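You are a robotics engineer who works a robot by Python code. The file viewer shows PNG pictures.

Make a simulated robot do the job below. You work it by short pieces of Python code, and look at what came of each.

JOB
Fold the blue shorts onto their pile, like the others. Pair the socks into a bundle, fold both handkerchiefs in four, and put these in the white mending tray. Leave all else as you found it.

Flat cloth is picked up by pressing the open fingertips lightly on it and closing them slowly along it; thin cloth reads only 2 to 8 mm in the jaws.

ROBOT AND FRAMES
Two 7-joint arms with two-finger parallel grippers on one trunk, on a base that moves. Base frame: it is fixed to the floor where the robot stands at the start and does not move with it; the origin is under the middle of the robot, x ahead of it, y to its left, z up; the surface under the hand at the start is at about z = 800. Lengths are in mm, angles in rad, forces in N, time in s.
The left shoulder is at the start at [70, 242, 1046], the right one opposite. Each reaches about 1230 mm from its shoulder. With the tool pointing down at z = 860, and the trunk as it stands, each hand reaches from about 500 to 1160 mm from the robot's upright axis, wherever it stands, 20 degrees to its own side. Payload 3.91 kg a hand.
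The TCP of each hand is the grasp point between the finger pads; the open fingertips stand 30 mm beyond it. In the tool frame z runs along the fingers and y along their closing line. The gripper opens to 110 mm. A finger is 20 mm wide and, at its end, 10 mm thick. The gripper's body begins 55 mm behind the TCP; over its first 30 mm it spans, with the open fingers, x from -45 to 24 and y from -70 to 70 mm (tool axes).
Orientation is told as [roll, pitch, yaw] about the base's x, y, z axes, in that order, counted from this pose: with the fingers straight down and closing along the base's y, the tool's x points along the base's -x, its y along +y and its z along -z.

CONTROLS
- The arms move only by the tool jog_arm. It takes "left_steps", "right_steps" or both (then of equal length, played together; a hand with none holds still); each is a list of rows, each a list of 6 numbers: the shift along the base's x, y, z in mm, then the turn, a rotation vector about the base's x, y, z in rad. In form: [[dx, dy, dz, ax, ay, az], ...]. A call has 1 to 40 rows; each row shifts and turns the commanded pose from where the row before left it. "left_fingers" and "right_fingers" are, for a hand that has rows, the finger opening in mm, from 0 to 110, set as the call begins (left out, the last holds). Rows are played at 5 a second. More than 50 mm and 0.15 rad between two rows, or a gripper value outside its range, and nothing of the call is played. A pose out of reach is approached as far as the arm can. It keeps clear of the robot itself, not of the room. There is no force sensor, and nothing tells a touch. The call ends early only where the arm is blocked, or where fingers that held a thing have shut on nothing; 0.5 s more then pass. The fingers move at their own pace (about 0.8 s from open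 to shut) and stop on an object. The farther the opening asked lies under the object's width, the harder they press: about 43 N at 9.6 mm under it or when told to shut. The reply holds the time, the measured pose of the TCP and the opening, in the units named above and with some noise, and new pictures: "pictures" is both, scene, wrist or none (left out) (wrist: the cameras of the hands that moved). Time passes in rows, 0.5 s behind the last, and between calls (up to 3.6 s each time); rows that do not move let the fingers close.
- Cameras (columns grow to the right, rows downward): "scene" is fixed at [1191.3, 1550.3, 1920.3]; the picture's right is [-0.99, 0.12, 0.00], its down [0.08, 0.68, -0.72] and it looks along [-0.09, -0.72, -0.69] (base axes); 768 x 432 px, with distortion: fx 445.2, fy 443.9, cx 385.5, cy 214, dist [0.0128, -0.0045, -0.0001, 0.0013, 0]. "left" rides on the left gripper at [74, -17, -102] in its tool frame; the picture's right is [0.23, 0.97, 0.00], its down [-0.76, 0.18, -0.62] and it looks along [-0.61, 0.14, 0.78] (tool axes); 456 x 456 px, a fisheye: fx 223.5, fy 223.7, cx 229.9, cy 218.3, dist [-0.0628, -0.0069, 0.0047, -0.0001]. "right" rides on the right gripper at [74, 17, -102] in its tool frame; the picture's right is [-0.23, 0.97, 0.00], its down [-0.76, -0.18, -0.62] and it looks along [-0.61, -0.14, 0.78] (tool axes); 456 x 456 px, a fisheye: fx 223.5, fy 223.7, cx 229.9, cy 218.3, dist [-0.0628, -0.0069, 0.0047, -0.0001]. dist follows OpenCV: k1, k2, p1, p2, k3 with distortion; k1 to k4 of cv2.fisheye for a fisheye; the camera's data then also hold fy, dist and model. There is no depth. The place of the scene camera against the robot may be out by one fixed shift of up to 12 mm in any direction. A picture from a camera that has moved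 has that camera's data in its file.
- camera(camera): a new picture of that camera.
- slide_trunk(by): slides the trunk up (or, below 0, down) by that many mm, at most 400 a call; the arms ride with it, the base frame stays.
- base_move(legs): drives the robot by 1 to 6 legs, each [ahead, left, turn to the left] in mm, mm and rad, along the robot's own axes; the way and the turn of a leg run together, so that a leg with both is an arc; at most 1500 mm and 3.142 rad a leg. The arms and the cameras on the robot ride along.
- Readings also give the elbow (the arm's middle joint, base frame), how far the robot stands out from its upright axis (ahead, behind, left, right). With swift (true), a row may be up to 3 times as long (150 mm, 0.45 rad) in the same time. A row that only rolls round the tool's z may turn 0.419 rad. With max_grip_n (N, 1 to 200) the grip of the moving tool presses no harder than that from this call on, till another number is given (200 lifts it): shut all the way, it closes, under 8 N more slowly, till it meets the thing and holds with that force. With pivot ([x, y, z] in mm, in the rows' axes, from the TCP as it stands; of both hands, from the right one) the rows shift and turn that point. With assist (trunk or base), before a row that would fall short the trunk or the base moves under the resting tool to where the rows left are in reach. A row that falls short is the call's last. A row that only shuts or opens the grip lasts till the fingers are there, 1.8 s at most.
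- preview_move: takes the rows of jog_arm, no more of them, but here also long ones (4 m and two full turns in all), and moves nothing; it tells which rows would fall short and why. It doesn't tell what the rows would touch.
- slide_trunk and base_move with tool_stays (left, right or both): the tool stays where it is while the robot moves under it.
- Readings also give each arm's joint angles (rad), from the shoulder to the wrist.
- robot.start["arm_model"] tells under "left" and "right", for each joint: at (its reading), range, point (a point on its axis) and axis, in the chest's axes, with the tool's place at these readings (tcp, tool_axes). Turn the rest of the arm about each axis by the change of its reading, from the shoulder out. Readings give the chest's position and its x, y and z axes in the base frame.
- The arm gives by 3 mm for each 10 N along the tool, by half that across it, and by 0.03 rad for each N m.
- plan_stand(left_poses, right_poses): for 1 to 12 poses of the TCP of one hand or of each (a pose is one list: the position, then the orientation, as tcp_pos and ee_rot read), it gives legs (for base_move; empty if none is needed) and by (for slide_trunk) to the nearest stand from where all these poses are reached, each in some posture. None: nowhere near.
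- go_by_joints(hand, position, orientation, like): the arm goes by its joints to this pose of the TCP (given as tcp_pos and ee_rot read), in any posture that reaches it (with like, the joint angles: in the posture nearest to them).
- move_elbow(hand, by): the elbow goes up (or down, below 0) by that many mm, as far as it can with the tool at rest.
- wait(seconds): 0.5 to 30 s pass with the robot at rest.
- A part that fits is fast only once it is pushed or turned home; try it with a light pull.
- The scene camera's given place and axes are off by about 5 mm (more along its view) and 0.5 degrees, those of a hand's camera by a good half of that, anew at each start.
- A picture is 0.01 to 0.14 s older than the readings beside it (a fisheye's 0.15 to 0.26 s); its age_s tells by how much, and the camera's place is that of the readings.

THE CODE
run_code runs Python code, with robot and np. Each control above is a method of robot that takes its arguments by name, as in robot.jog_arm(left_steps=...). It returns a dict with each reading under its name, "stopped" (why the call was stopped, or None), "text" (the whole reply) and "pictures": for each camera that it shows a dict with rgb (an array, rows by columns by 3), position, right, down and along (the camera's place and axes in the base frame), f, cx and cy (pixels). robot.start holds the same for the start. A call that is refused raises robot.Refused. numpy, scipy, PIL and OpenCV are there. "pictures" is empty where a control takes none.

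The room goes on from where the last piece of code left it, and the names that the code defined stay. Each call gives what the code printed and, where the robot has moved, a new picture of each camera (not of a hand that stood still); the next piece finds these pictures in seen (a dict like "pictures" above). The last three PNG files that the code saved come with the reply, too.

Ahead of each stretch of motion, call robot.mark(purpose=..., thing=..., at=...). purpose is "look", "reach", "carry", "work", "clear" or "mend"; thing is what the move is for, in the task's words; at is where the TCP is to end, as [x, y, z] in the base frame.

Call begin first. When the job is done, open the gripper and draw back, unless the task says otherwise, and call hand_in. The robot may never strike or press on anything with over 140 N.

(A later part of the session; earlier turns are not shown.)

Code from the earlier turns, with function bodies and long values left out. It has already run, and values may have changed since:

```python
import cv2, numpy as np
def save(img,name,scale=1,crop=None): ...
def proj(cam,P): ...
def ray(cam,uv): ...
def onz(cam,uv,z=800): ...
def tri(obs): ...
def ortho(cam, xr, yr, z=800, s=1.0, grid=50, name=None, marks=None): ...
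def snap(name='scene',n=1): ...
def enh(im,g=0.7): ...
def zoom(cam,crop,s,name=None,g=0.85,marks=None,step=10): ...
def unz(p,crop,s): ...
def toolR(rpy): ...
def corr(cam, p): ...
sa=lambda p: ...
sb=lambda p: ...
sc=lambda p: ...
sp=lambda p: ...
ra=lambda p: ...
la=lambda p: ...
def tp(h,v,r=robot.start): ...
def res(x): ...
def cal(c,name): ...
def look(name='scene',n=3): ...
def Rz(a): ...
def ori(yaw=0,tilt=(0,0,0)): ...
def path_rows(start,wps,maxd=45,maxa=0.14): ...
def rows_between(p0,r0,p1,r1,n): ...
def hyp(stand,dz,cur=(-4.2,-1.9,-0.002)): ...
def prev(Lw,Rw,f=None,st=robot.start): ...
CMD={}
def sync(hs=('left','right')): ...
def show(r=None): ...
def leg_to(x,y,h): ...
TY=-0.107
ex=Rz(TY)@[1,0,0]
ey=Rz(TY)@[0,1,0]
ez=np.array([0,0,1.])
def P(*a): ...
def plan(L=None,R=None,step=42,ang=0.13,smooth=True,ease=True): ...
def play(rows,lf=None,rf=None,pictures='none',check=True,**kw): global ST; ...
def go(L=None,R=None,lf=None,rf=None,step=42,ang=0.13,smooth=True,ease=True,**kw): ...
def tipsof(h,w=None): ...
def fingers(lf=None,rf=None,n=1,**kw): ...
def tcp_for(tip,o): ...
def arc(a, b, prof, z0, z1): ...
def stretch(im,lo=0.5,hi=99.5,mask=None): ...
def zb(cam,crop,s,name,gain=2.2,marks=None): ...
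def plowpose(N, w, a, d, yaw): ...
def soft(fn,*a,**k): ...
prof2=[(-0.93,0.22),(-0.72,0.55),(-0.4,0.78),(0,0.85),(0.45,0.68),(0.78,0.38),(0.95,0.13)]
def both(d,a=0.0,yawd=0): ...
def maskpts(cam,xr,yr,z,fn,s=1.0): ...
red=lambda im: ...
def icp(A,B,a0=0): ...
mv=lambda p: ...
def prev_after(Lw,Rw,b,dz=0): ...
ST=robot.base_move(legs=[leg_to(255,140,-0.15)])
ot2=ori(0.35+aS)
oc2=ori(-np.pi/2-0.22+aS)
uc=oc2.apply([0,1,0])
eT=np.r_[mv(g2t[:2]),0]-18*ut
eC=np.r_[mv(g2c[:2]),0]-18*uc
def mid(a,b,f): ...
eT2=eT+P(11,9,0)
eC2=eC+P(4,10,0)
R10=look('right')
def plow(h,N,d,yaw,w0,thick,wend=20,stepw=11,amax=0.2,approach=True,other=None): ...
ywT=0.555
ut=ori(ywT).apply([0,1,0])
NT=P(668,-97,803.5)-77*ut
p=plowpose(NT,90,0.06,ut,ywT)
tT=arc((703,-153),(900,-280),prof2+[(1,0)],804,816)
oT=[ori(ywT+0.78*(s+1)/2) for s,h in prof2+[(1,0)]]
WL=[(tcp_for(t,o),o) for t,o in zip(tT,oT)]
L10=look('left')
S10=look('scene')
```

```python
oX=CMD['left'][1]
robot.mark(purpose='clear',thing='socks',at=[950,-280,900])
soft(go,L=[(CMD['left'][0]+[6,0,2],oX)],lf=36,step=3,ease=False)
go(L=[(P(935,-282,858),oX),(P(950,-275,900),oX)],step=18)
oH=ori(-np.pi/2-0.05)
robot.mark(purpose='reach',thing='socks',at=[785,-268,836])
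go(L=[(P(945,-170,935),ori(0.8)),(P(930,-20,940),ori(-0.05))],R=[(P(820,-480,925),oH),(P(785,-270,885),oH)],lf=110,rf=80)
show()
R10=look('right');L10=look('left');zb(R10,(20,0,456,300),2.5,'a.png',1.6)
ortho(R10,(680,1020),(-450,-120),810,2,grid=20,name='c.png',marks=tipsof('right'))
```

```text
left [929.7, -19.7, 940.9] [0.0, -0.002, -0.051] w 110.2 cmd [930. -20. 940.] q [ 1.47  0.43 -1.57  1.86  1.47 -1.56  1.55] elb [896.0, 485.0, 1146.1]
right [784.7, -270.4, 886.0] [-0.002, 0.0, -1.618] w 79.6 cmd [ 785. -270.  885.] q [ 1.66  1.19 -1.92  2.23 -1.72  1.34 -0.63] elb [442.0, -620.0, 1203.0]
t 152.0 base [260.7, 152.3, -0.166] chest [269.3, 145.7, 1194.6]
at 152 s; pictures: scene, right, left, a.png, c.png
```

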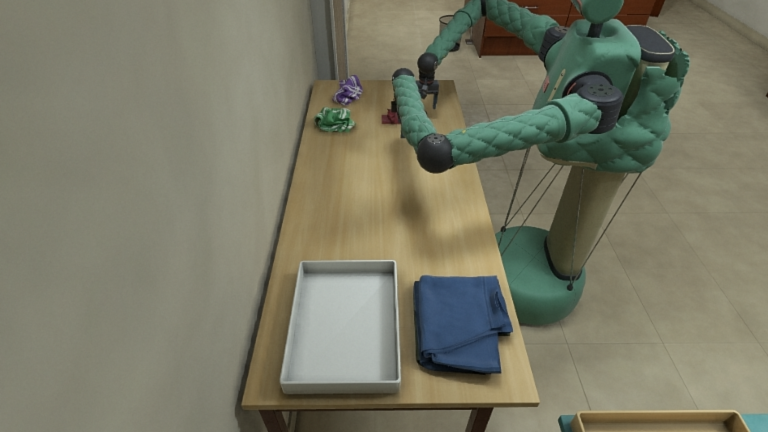

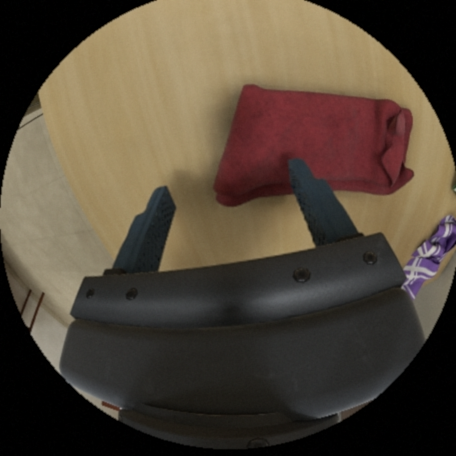

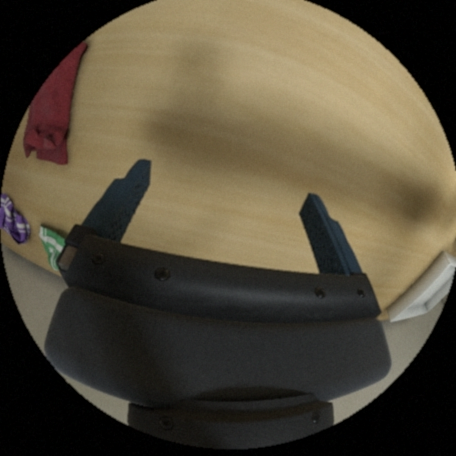

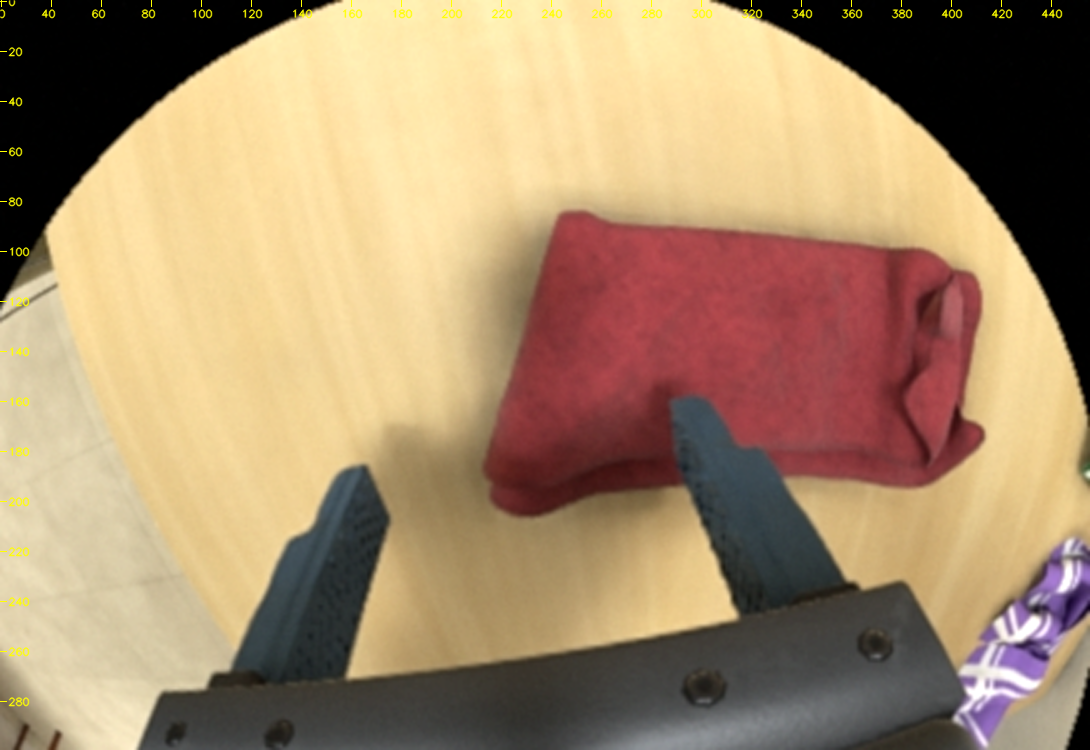

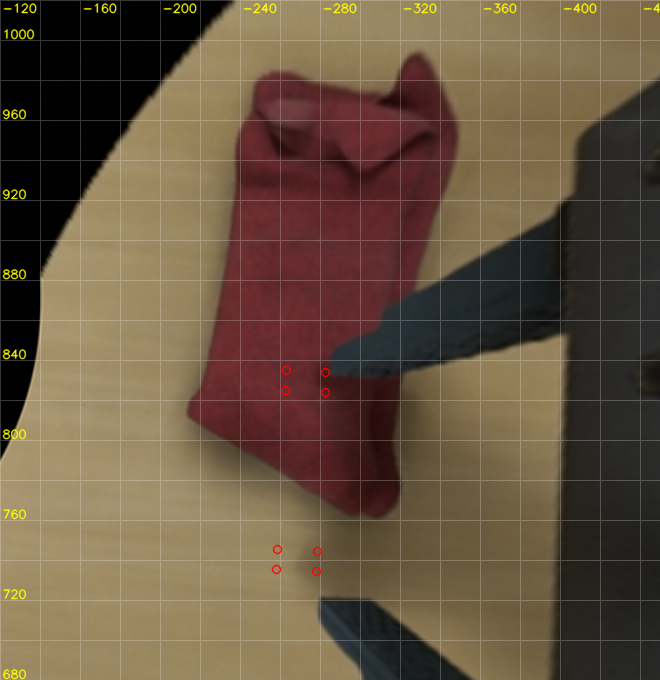

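```python
ywH=-np.pi/2-0.11;ah=Rz(-0.11)@[1,0,0]
NH=P(827,-274,808)
plow('right',NH,-ah,ywH,66,10,wend=28,amax=0.19)
R10=look('right');zb(R10,(20,0,456,300),2.5,'a.png',1.6)
```

```text
down [790.4, -270.0, 835.8] [ 790.3 -269.9  833. ]
grip 8.8 [807.9, -271.4, 837.4] [ 807.7 -271.9  834.8]
at 158 s; pictures: scene, right, a.png
```

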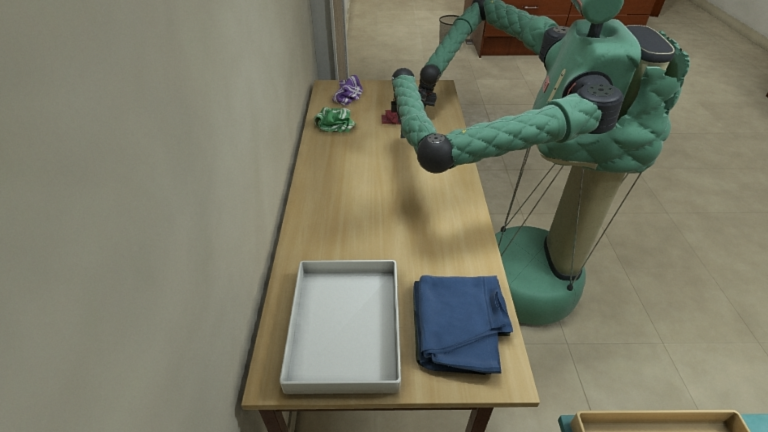

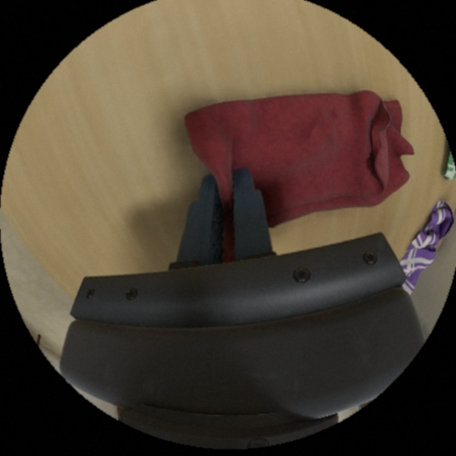

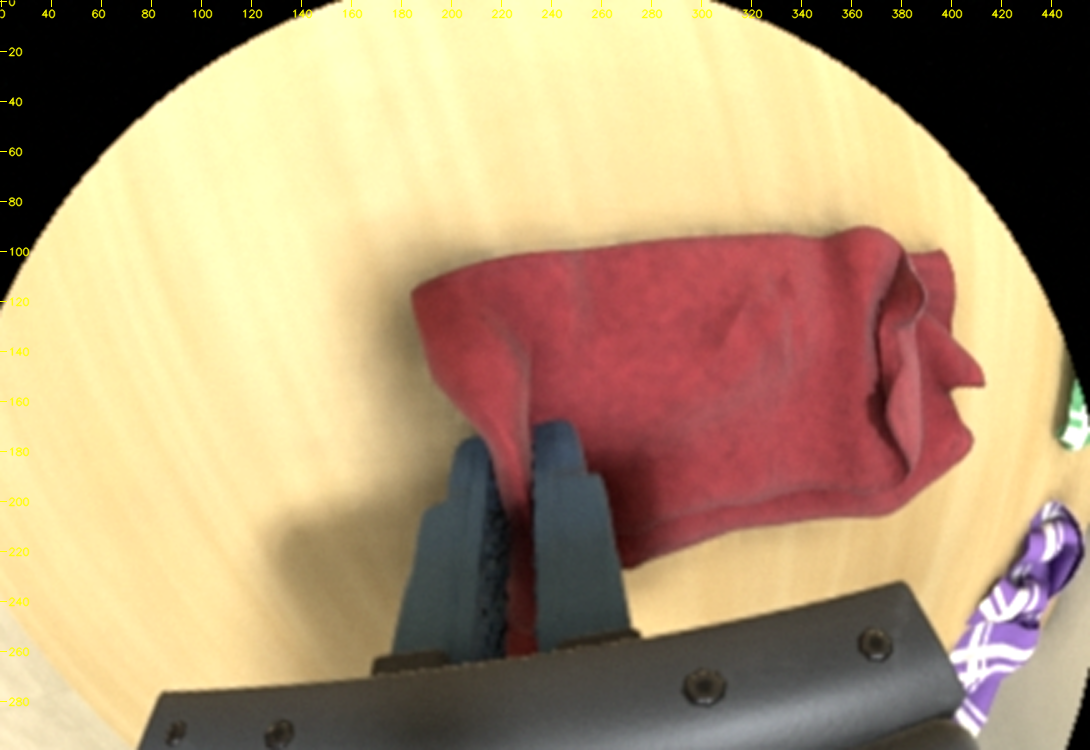

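```python
axh=np.cross(ez,ah)
tips_=[P(816,-272,830),P(838,-275,856),P(872,-279,862),P(905,-283,848),P(926,-285,829)]
tl=[-0.19,-0.05,0.2,0.45,0.6]
WR=[(tcp_for(t,ori(ywH,a*axh)),ori(ywH,a*axh)) for t,a in zip(tips_,tl)]
print(prev(None,WR,st=ST))
robot.mark(purpose='work',thing='socks',at=WR[-1][0].tolist())
go(R=WR,step=16,ang=0.1);show()
R10=look('right');L10=look('left');zb(R10,(20,0,456,300),2.5,'a.png',1.6);zb(L10,(0,30,130,200),6,'b.png',1.8)
ortho(R10,(720,1040),(-450,-120),812,2,grid=20,name='c.png',marks=tipsof('right'))
```

```text
every row is in reach
left [930.1, -19.3, 940.9] [0.002, 0.0, -0.047] w 110.2 cmd [930. -20. 940.] q [ 1.48  0.43 -1.57  1.87  1.47 -1.56  1.55] elb [896.0, 485.0, 1146.1]
right [943.0, -287.4, 854.1] [-0.595, 0.0, -1.681] w 7.5 cmd [ 942.8 -286.9  853.8] q [ 1.57  0.81 -1.9   1.56 -1.2   1.7  -0.91] elb [625.0, -526.0, 1184.0]
t 165.3 base [260.7, 152.4, -0.164] chest [271.3, 146.0, 1194.3]
at 166 s; pictures: scene, right, a.png, b.png, c.png
```

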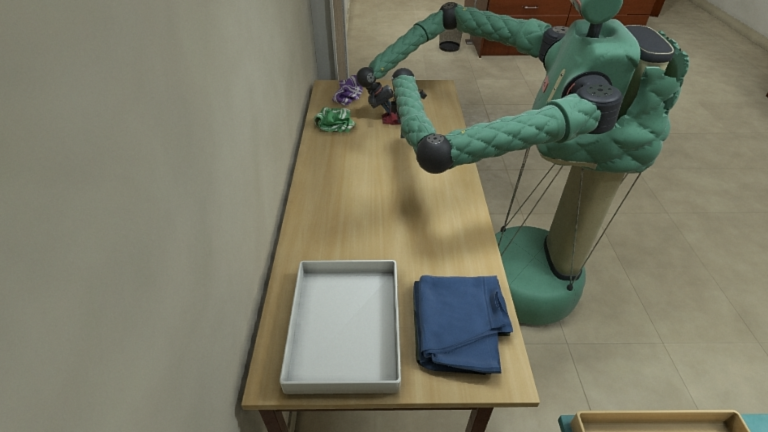

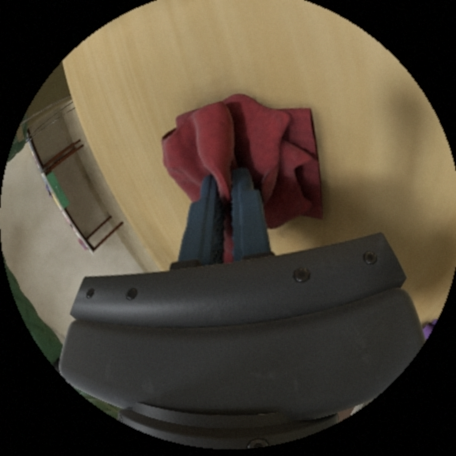

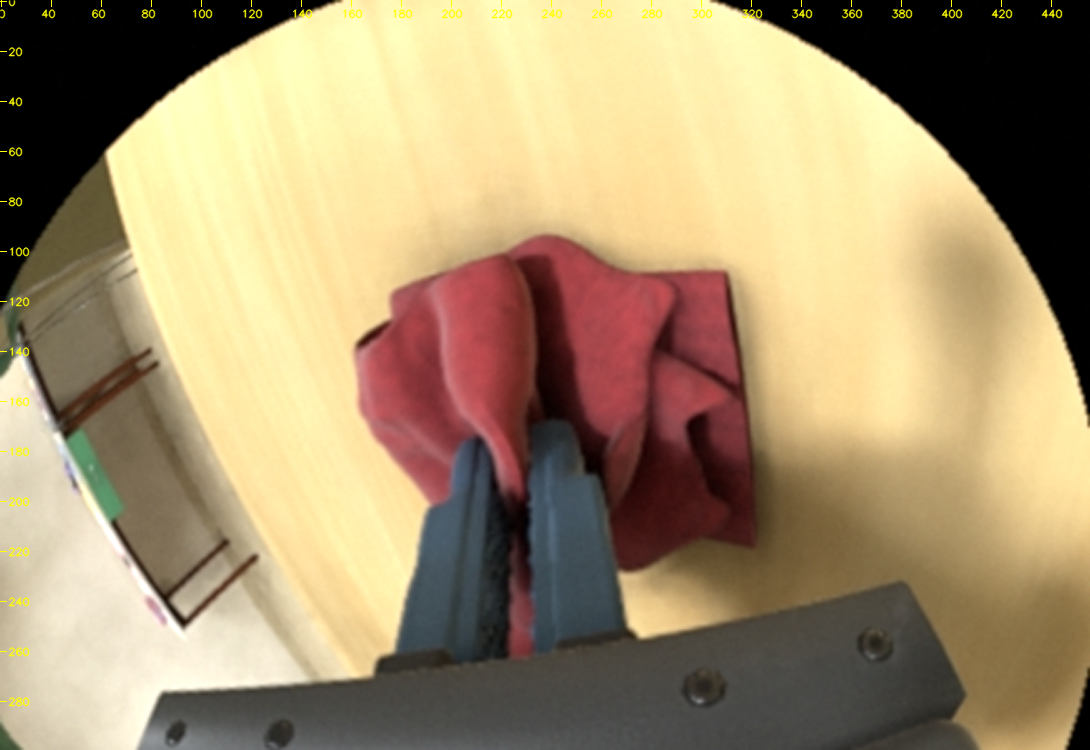

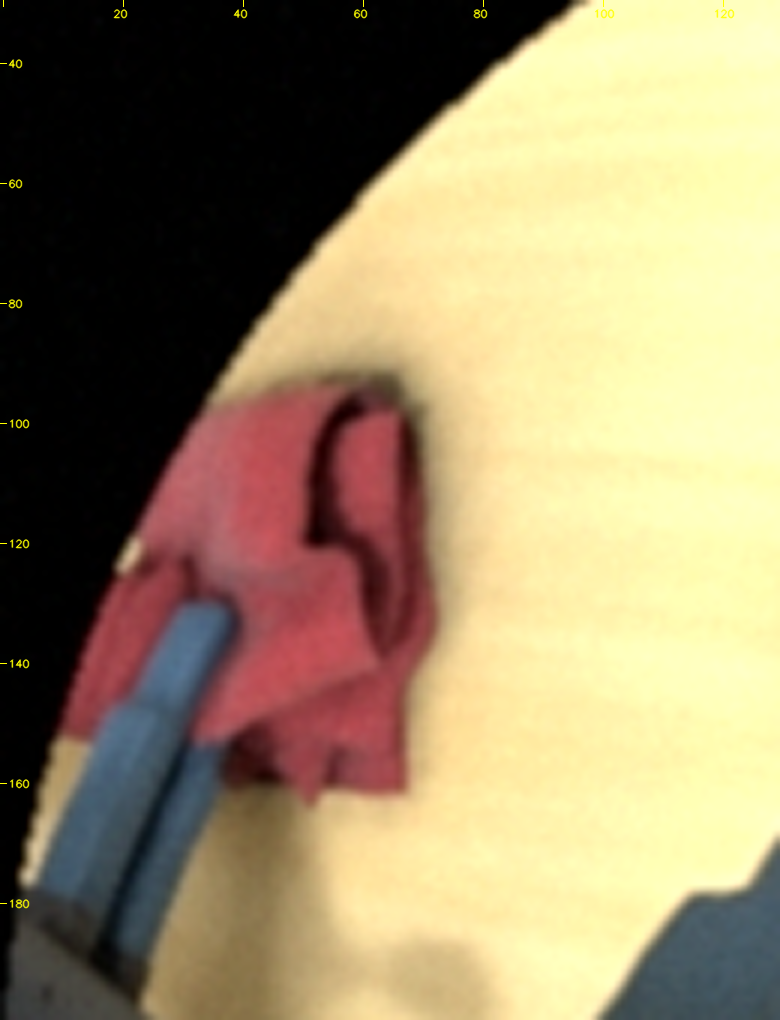

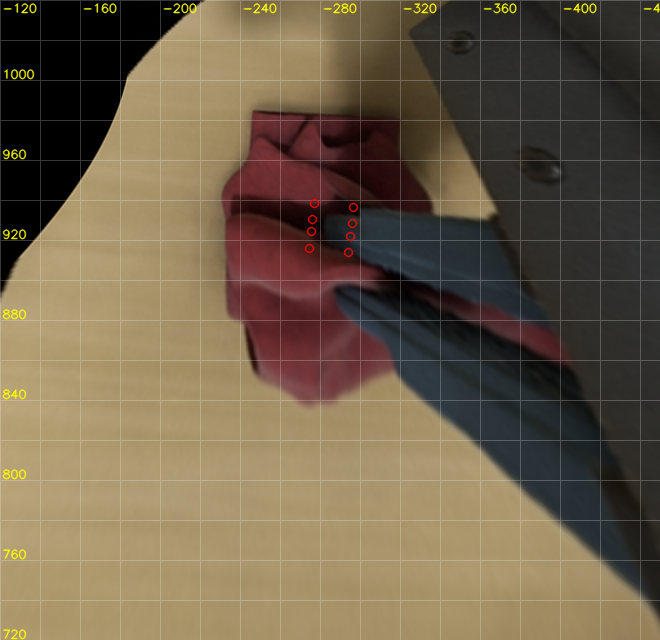

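```python
oE=ori(ywH,0.6*axh)
go(R=[(tcp_for((937,-286,827),oE),oE)],step=6,ease=False)
robot.mark(purpose='clear',thing='socks',at=[1000,-300,930])
soft(fingers,None,24,n=2)
go(R=[(tcp_for((965,-289,838),oE),oE),(tcp_for((985,-295,875),ori(ywH,0.45*axh)),ori(ywH,0.45*axh)),(P(1000,-330,950),ori(ywH,0.1*axh))],step=20);show()
R10=look('right');L10=look('left');zb(R10,(20,0,456,300),2.5,'a.png',1.6);zb(L10,(0,30,130,200),6,'b.png',1.8)
ortho(R10,(720,1040),(-450,-120),815,2,grid=20,name='c.png',marks=tipsof('right'))
```

```text
left [930.0, -19.5, 940.9] [0.002, 0.0, -0.049] w 110.2 cmd [930. -20. 940.] q [ 1.48  0.43 -1.57  1.87  1.47 -1.56  1.55] elb [896.0, 485.0, 1146.0]
right [999.6, -330.7, 950.9] [-0.099, 0.002, -1.681] w 23.5 cmd [1000. -330.  950.] q [ 1.71  0.92 -1.85  1.67 -1.45  1.47 -0.9 ] elb [572.0, -561.0, 1234.0]
t 173.8 base [260.7, 152.4, -0.166] chest [270.9, 145.6, 1194.3]
at 174 s; pictures: scene, right, a.png, b.png, c.png
```

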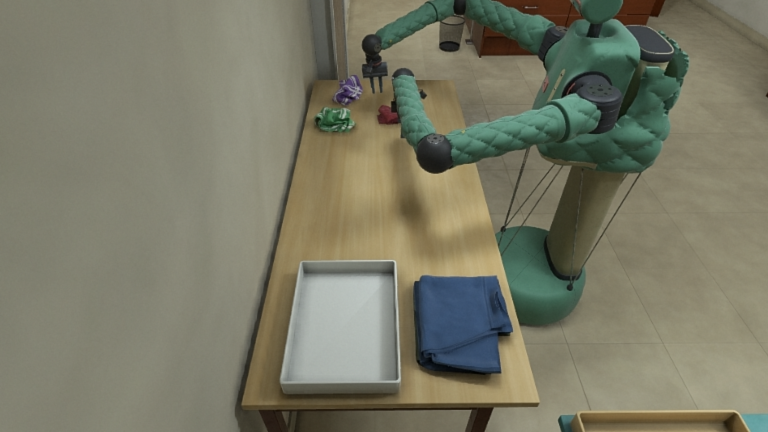

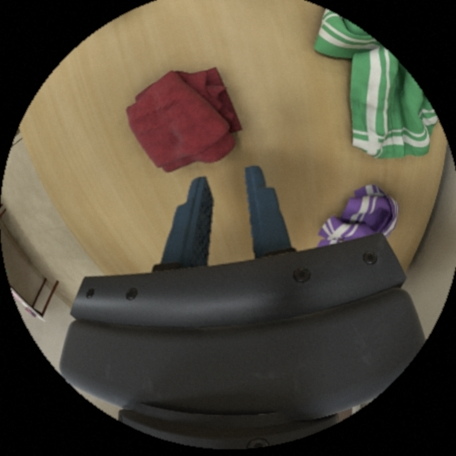

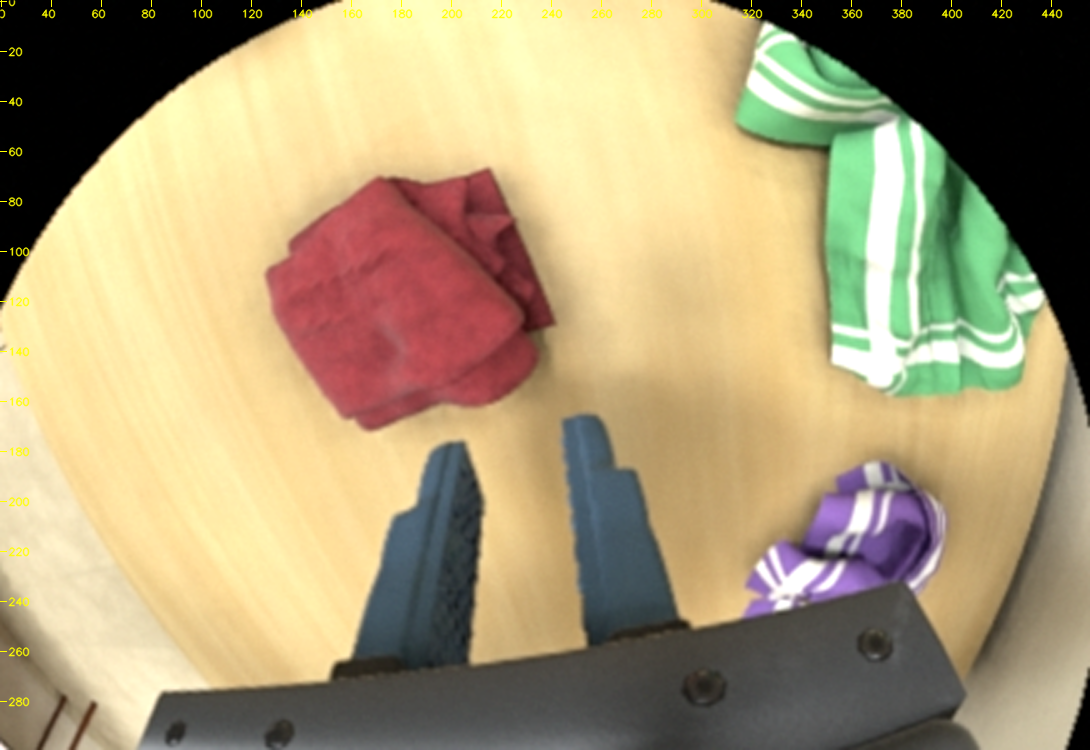

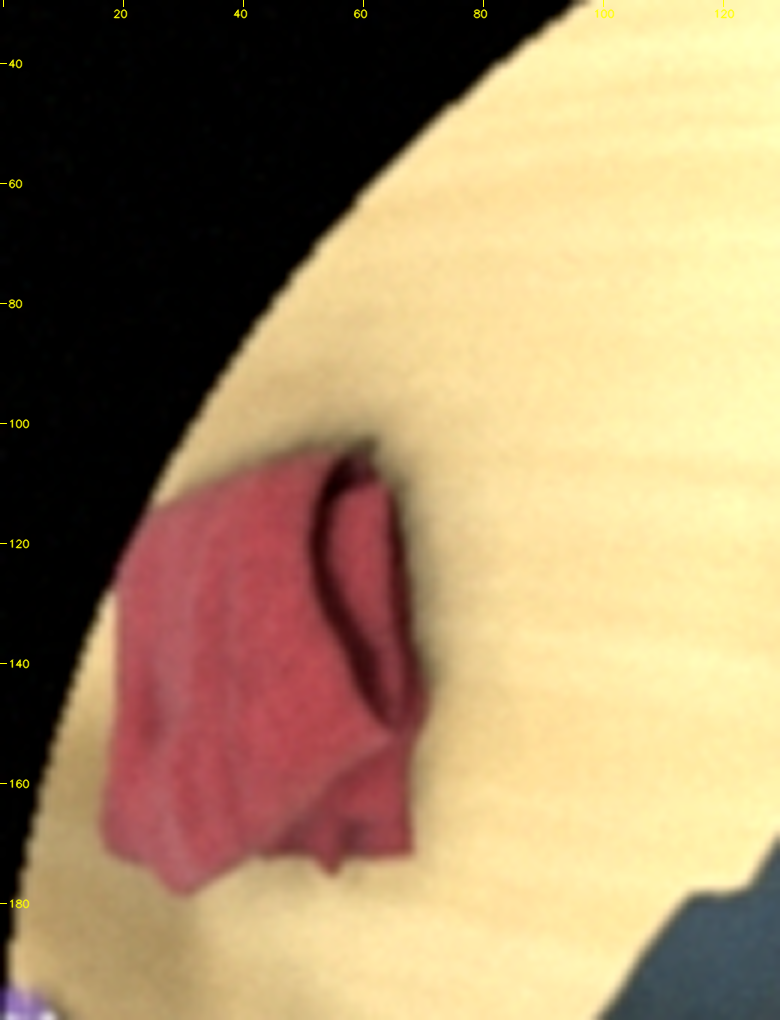

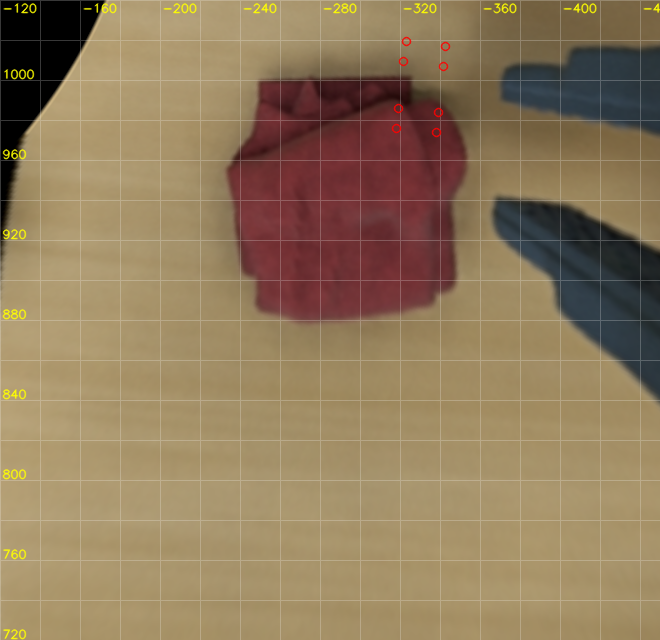

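```python
ywB=-np.pi/2+0.03;aB=Rz(0.03)@[1,0,0]
NB=P(933,-292,817.5)
p=plowpose(NB,66,0.2,-aB,ywB)
robot.mark(purpose='reach',thing='socks',at=p[0].tolist())
wl=[(P(915,-150,935),ori(-0.9)),(p[0]+[0,0,50],p[1])];wr=[(P(1110,-320,985),ori(-np.pi/2)),(P(1190,-275,975),ori(-np.pi/2))]
print(prev(wl,wr,st=ST))
go(L=wl,R=wr,lf=66,rf=60);show()
R11=look('right',5);L10=look('left')
ortho(L10,(800,1060),(-420,-160),818,3,grid=20,name='a.png',marks=tipsof('left'))
zoom(R11,(60,0,400,270),3.5,'b.png',g=1,step=20)
```

```text
every row is in reach
left [895.1, -293.4, 891.0] [0.199, 0.0, -1.534] w 66.0 cmd [ 894.7 -293.1  890.3] q [ 1.5  -0.1  -1.7   1.45  1.31 -1.47  0.2 ] elb [879.0, 206.0, 1156.0]
right [1190.7, -276.1, 975.8] [0.002, -0.003, -1.571] w 59.5 cmd [1190. -275.  975.] q [ 1.67  0.58 -1.8   1.18 -1.44  1.44 -1.15] elb [710.0, -439.0, 1237.0]
t 177.6 base [260.7, 152.4, -0.164] chest [272.2, 143.7, 1197.6]
at 178 s; pictures: scene, right, left, a.png, b.png
```

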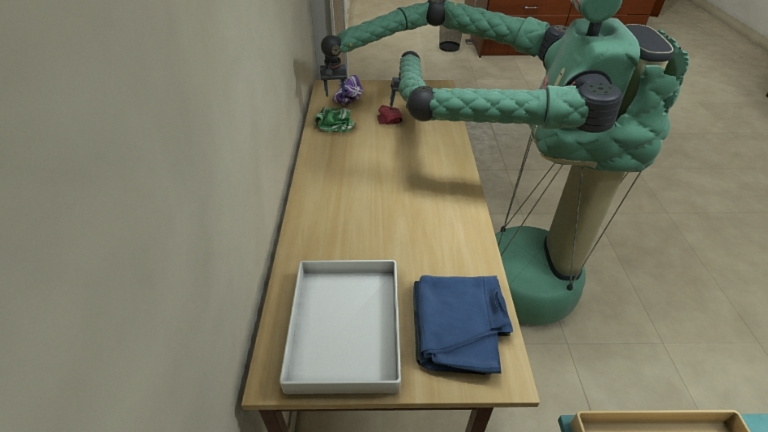

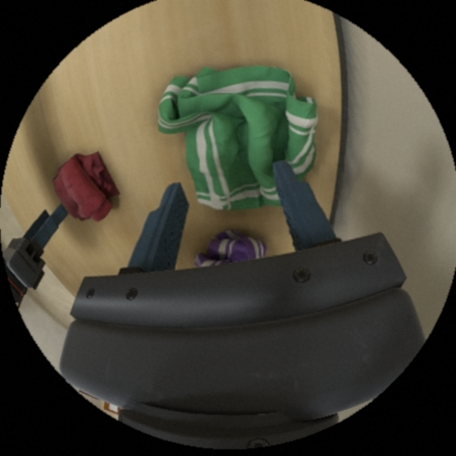

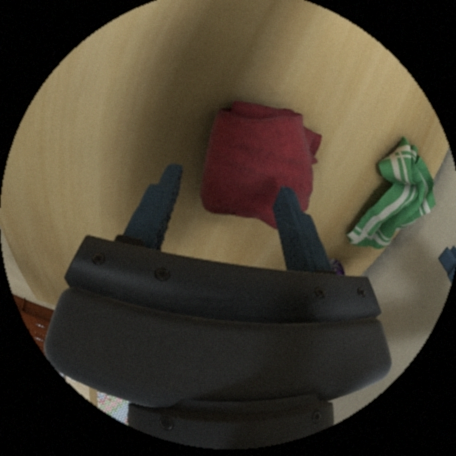

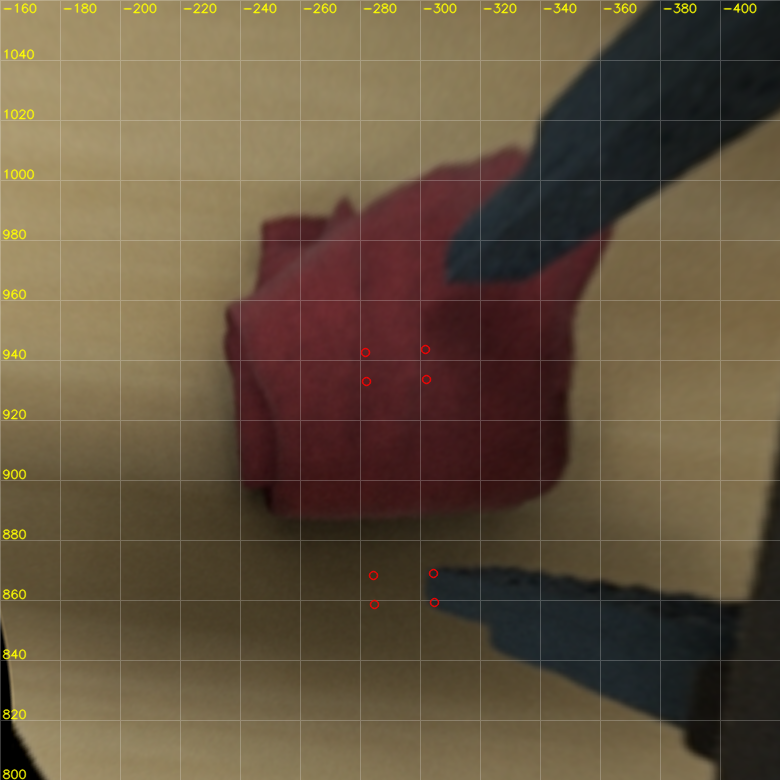

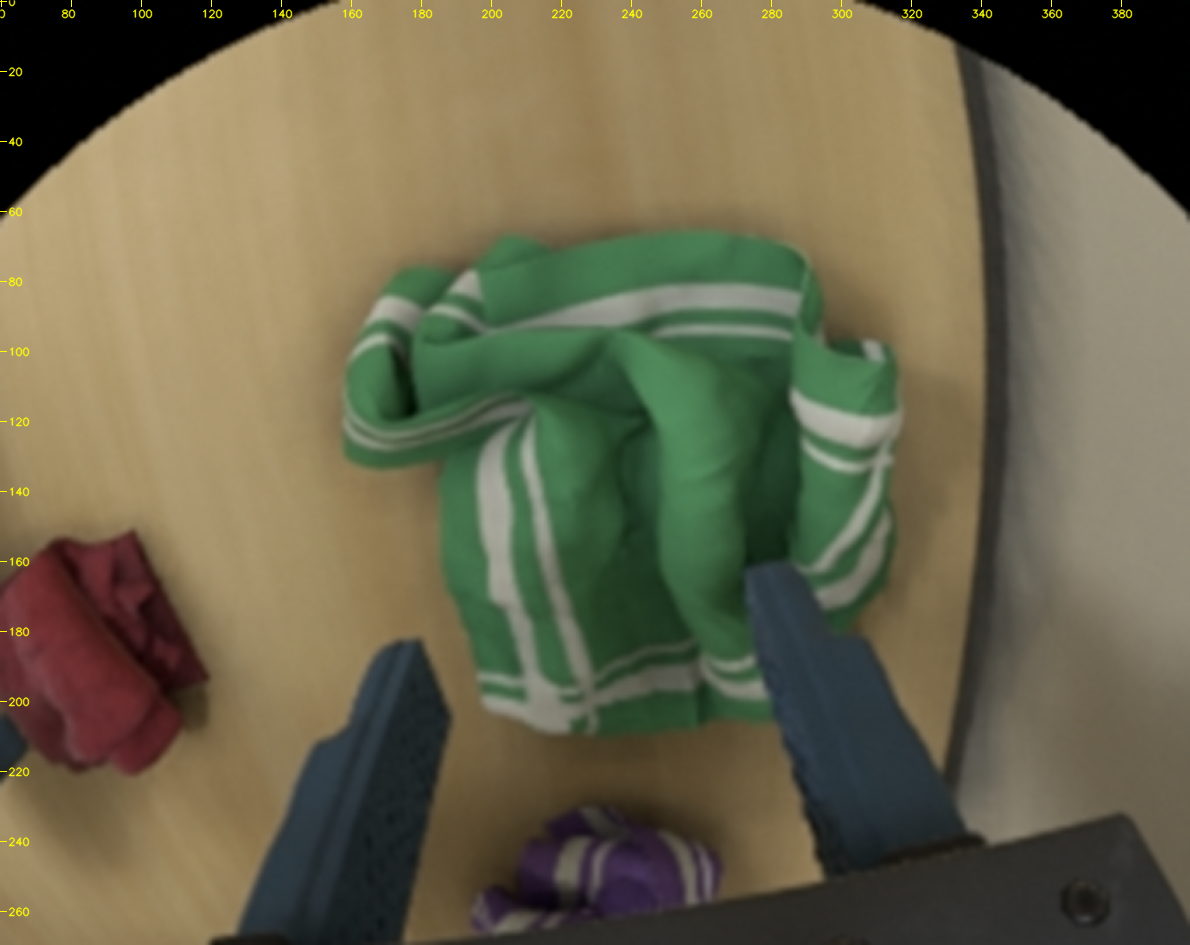

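```python
NB=P(938,-294,817.5)
plow('left',NB,-aB,ywB,64,15.5,wend=36,stepw=10,amax=0.26)
L10=look('left');R12=look('right')
zb(L10,(100,40,380,280),3.5,'a.png',1.7);zb(R12,(0,110,160,300),5,'b.png',1.5)
```

```text
down [900.6, -295.4, 842.3] [ 900.2 -295.1  839.7]
grip 10.5 [913.4, -295.0, 845.1] [ 912.9 -294.8  841.9]
at 184 s; pictures: scene, left, a.png, b.png
```

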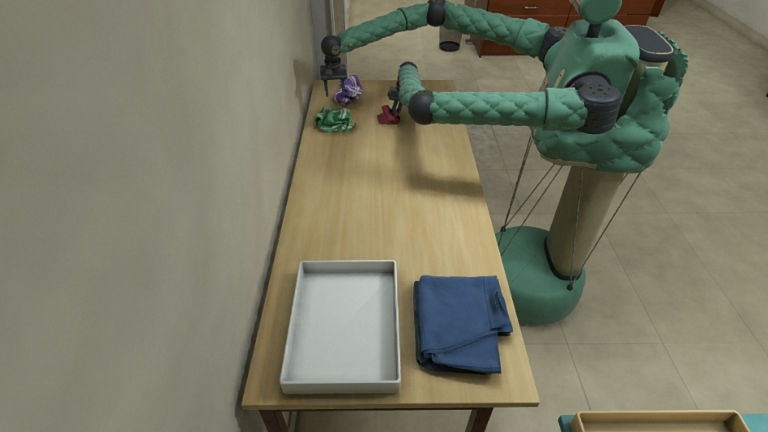

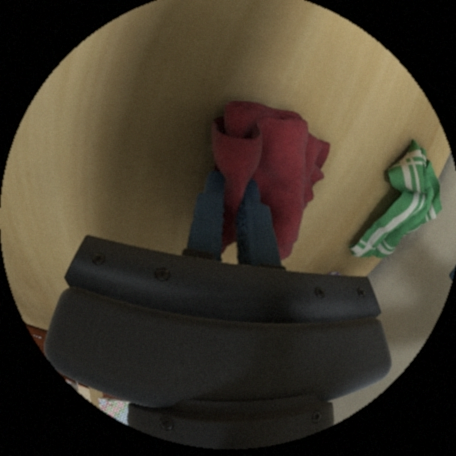

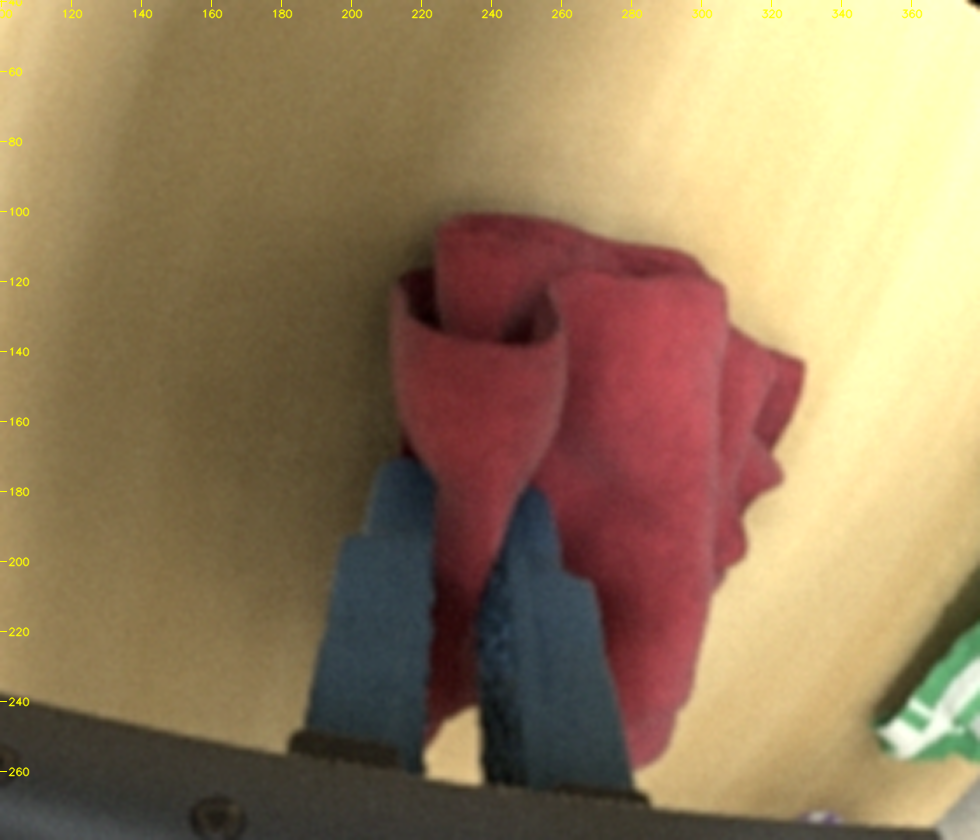

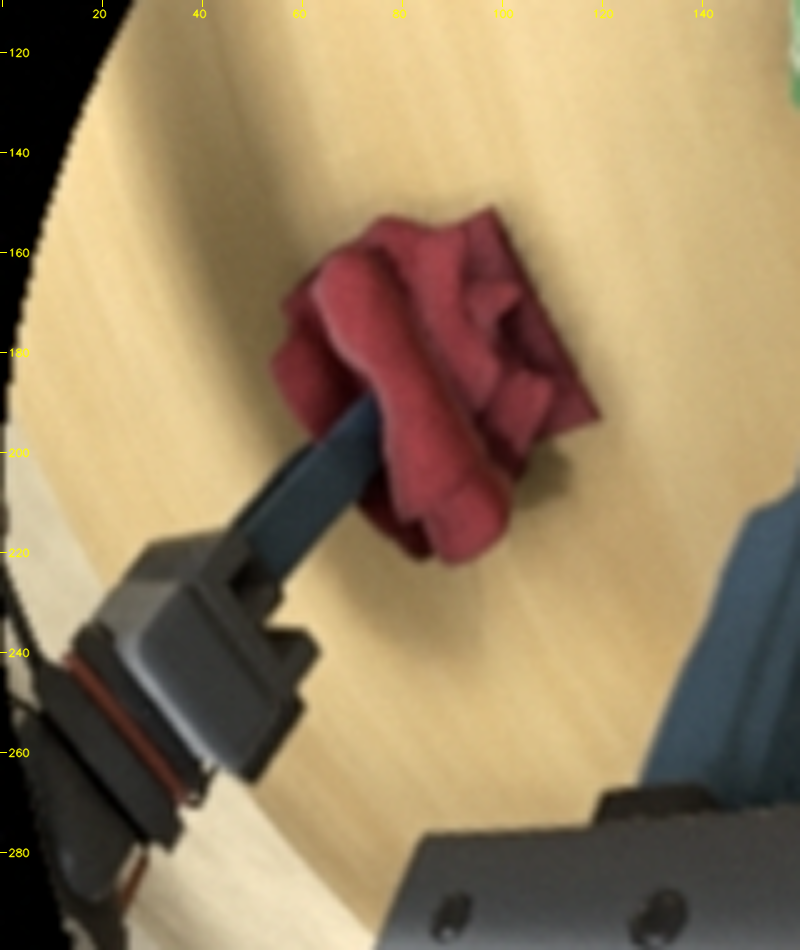

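```python
def T(xp,yp,z=0): return xp*ex+yp*ey+z*ez
ywY=-np.pi/2+TY
oB=ori(ywY,-0.15*ey)
wl=[(CMD['left'][0]+[10,10,70],CMD['left'][1]),(P(960,-130,990),oB),(P(1080,450,1010),oB),(T(1085,1020,1000),oB),(T(1095,1070,950),oB)]
print(prev(wl+[(T(1036,1072,850),oB)],None,st=ST))
robot.mark(purpose='carry',thing='socks',at=T(1036,1072,850).tolist())
go(L=wl[:2],step=35)
L10=look('left');R12=look('right');S12=look('scene')
zb(L10,(100,40,380,280),3,'a.png',1.7);show()
```

```text
every row is in reach
left [960.7, -128.5, 990.6] [0.152, 0.0, -1.674] w 10.5 cmd [ 960. -130.  990.] q [ 1.61  0.23 -1.63  1.7   1.44 -1.51 -0.04] elb [909.0, 379.0, 1214.0]
right [1190.7, -275.5, 975.8] [0.002, -0.003, -1.569] w 59.5 cmd [1190. -275.  975.] q [ 1.68  0.58 -1.8   1.19 -1.44  1.44 -1.15] elb [709.0, -440.0, 1235.0]
t 187.9 base [260.7, 152.4, -0.164] chest [272.6, 145.7, 1192.5]
at 188 s; pictures: scene, left, a.png
```

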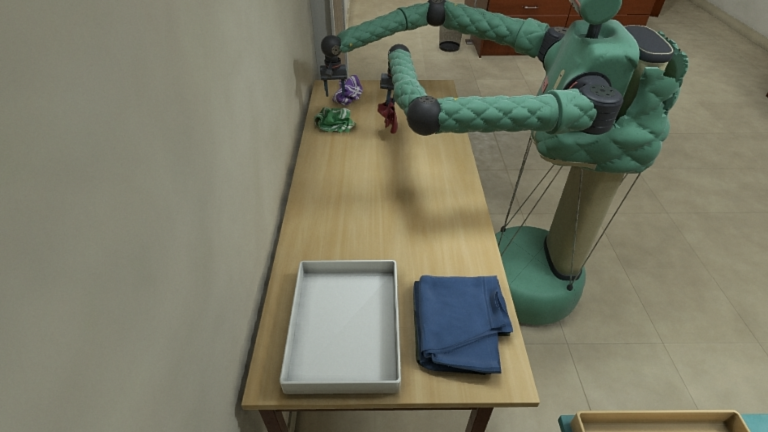

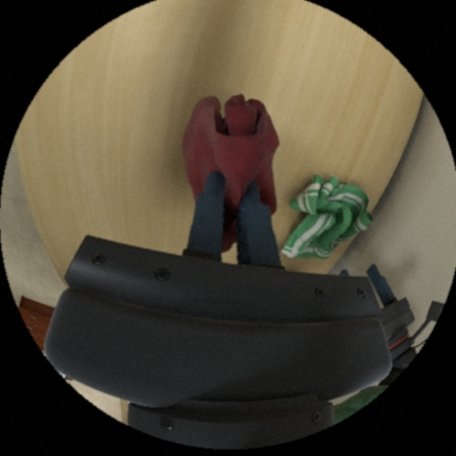

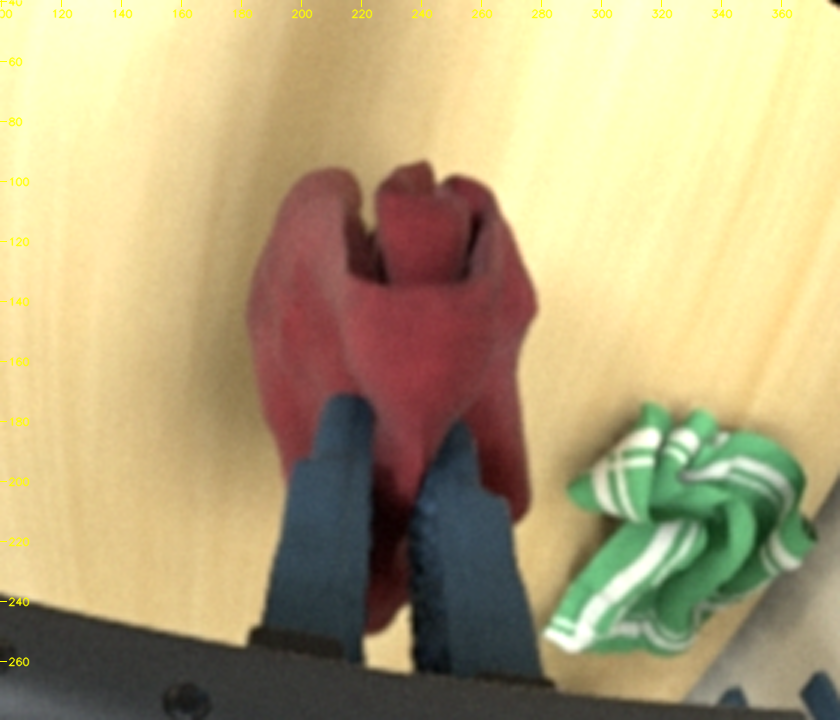

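```python
S12=look('scene',8);R12=look('right',6)
tip=tp('left',(0,0,30),ST)
zb(S12,(365,85,415,145),14,'a.png',1.6,marks=proj(S12,np.array([tip-[0,0,d] for d in (0,50,100,150)])))
zb(R12,(0,0,200,260),4,'b.png',1.6,marks=proj(R12,np.array([tip-[0,0,d] for d in (0,50,100,150)])))
```

```text
at 188 s; pictures: a.png, b.png
```

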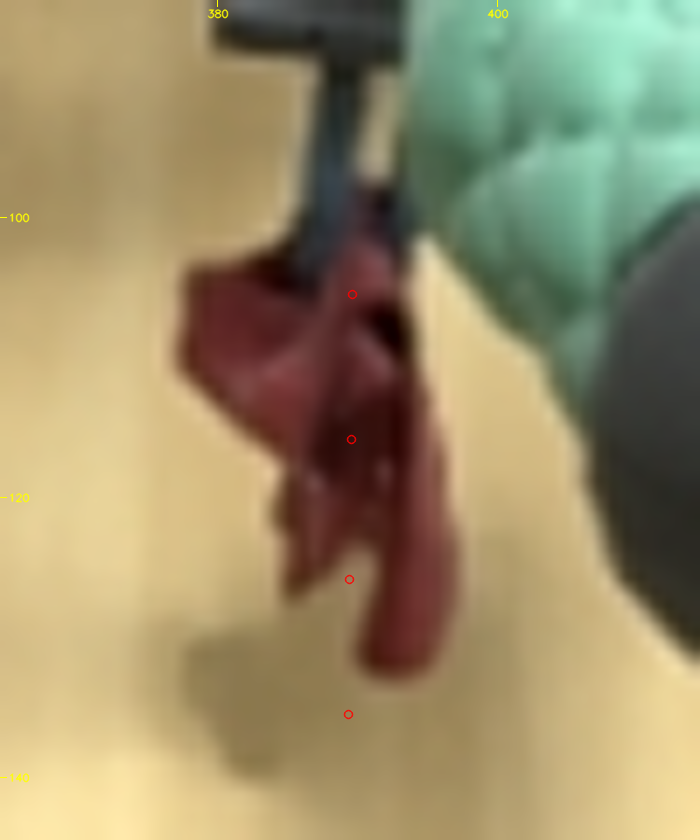

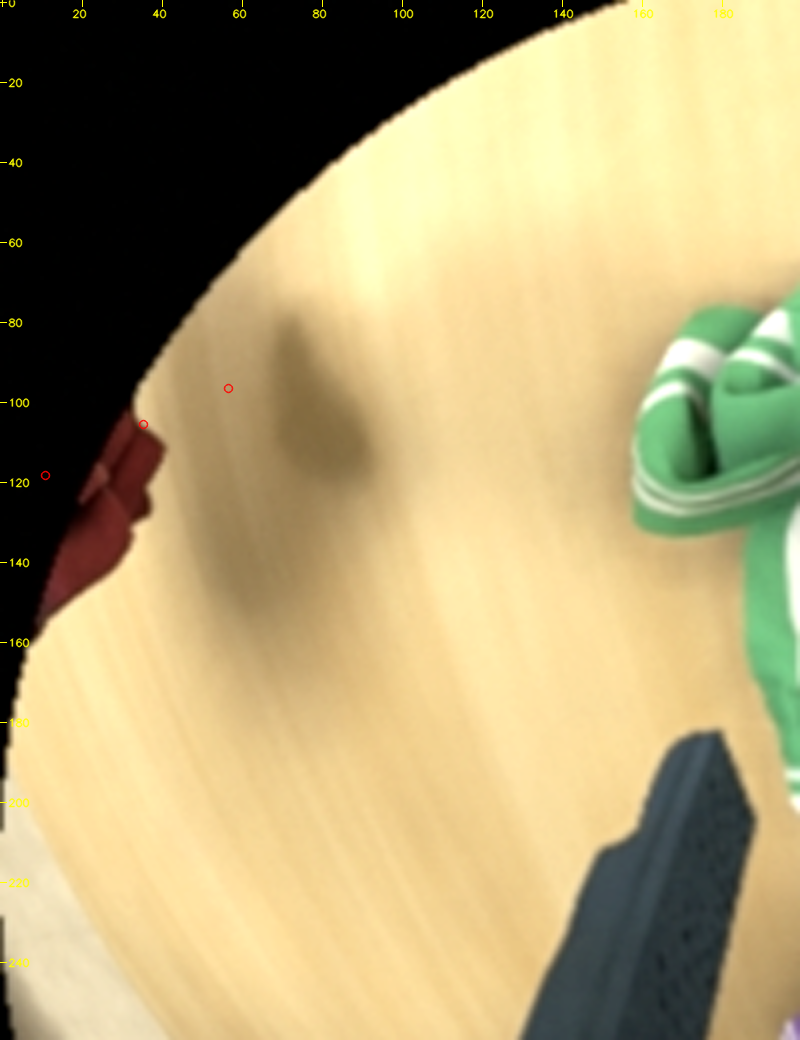

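```python
oB0=ori(ywY,0.0*ey);oB1=ori(ywY,-0.1*ey)
wl=[(P(1080,400,1025),oB0),(T(1125,950,1025),oB0),(T(1140,1062,985),oB0),(T(1135,1066,935),oB1),(T(1085,1068,890),oB1),(T(1034,1070,853),oB1)]
print(prev(wl,None,st=ST))
```

```text
every row is in reach
at 188 s; pictures: scene
```

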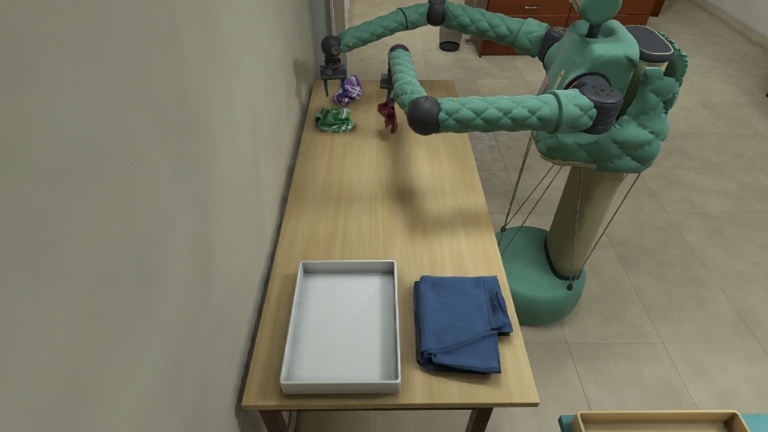

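```python
go(L=wl[:3],step=40)
go(L=wl[3:],step=20);show()
L10=look('left');S12=look('scene')
zb(L10,(60,0,420,300),3,'a.png',1.2);zb(S12,(320,280,440,400),8,'b.png',1.1)
```

```text
left [1143.5, 955.8, 854.9] [0.103, -0.005, -1.677] w 10.2 cmd [1142.4  953.5  853. ] q [ 1.35  1.27 -1.56  0.97  1.66 -1.26 -1.84] elb [635.0, 848.0, 1153.0]
right [1190.6, -274.7, 976.3] [0.002, -0.005, -1.571] w 59.5 cmd [1190. -275.  975.] q [ 1.67  0.58 -1.8   1.18 -1.43  1.43 -1.16] elb [709.9, -440.0, 1234.0]
t 197.3 base [260.7, 152.4, -0.166] chest [270.8, 152.0, 1194.5]
at 198 s; pictures: scene, left, a.png, b.png
```

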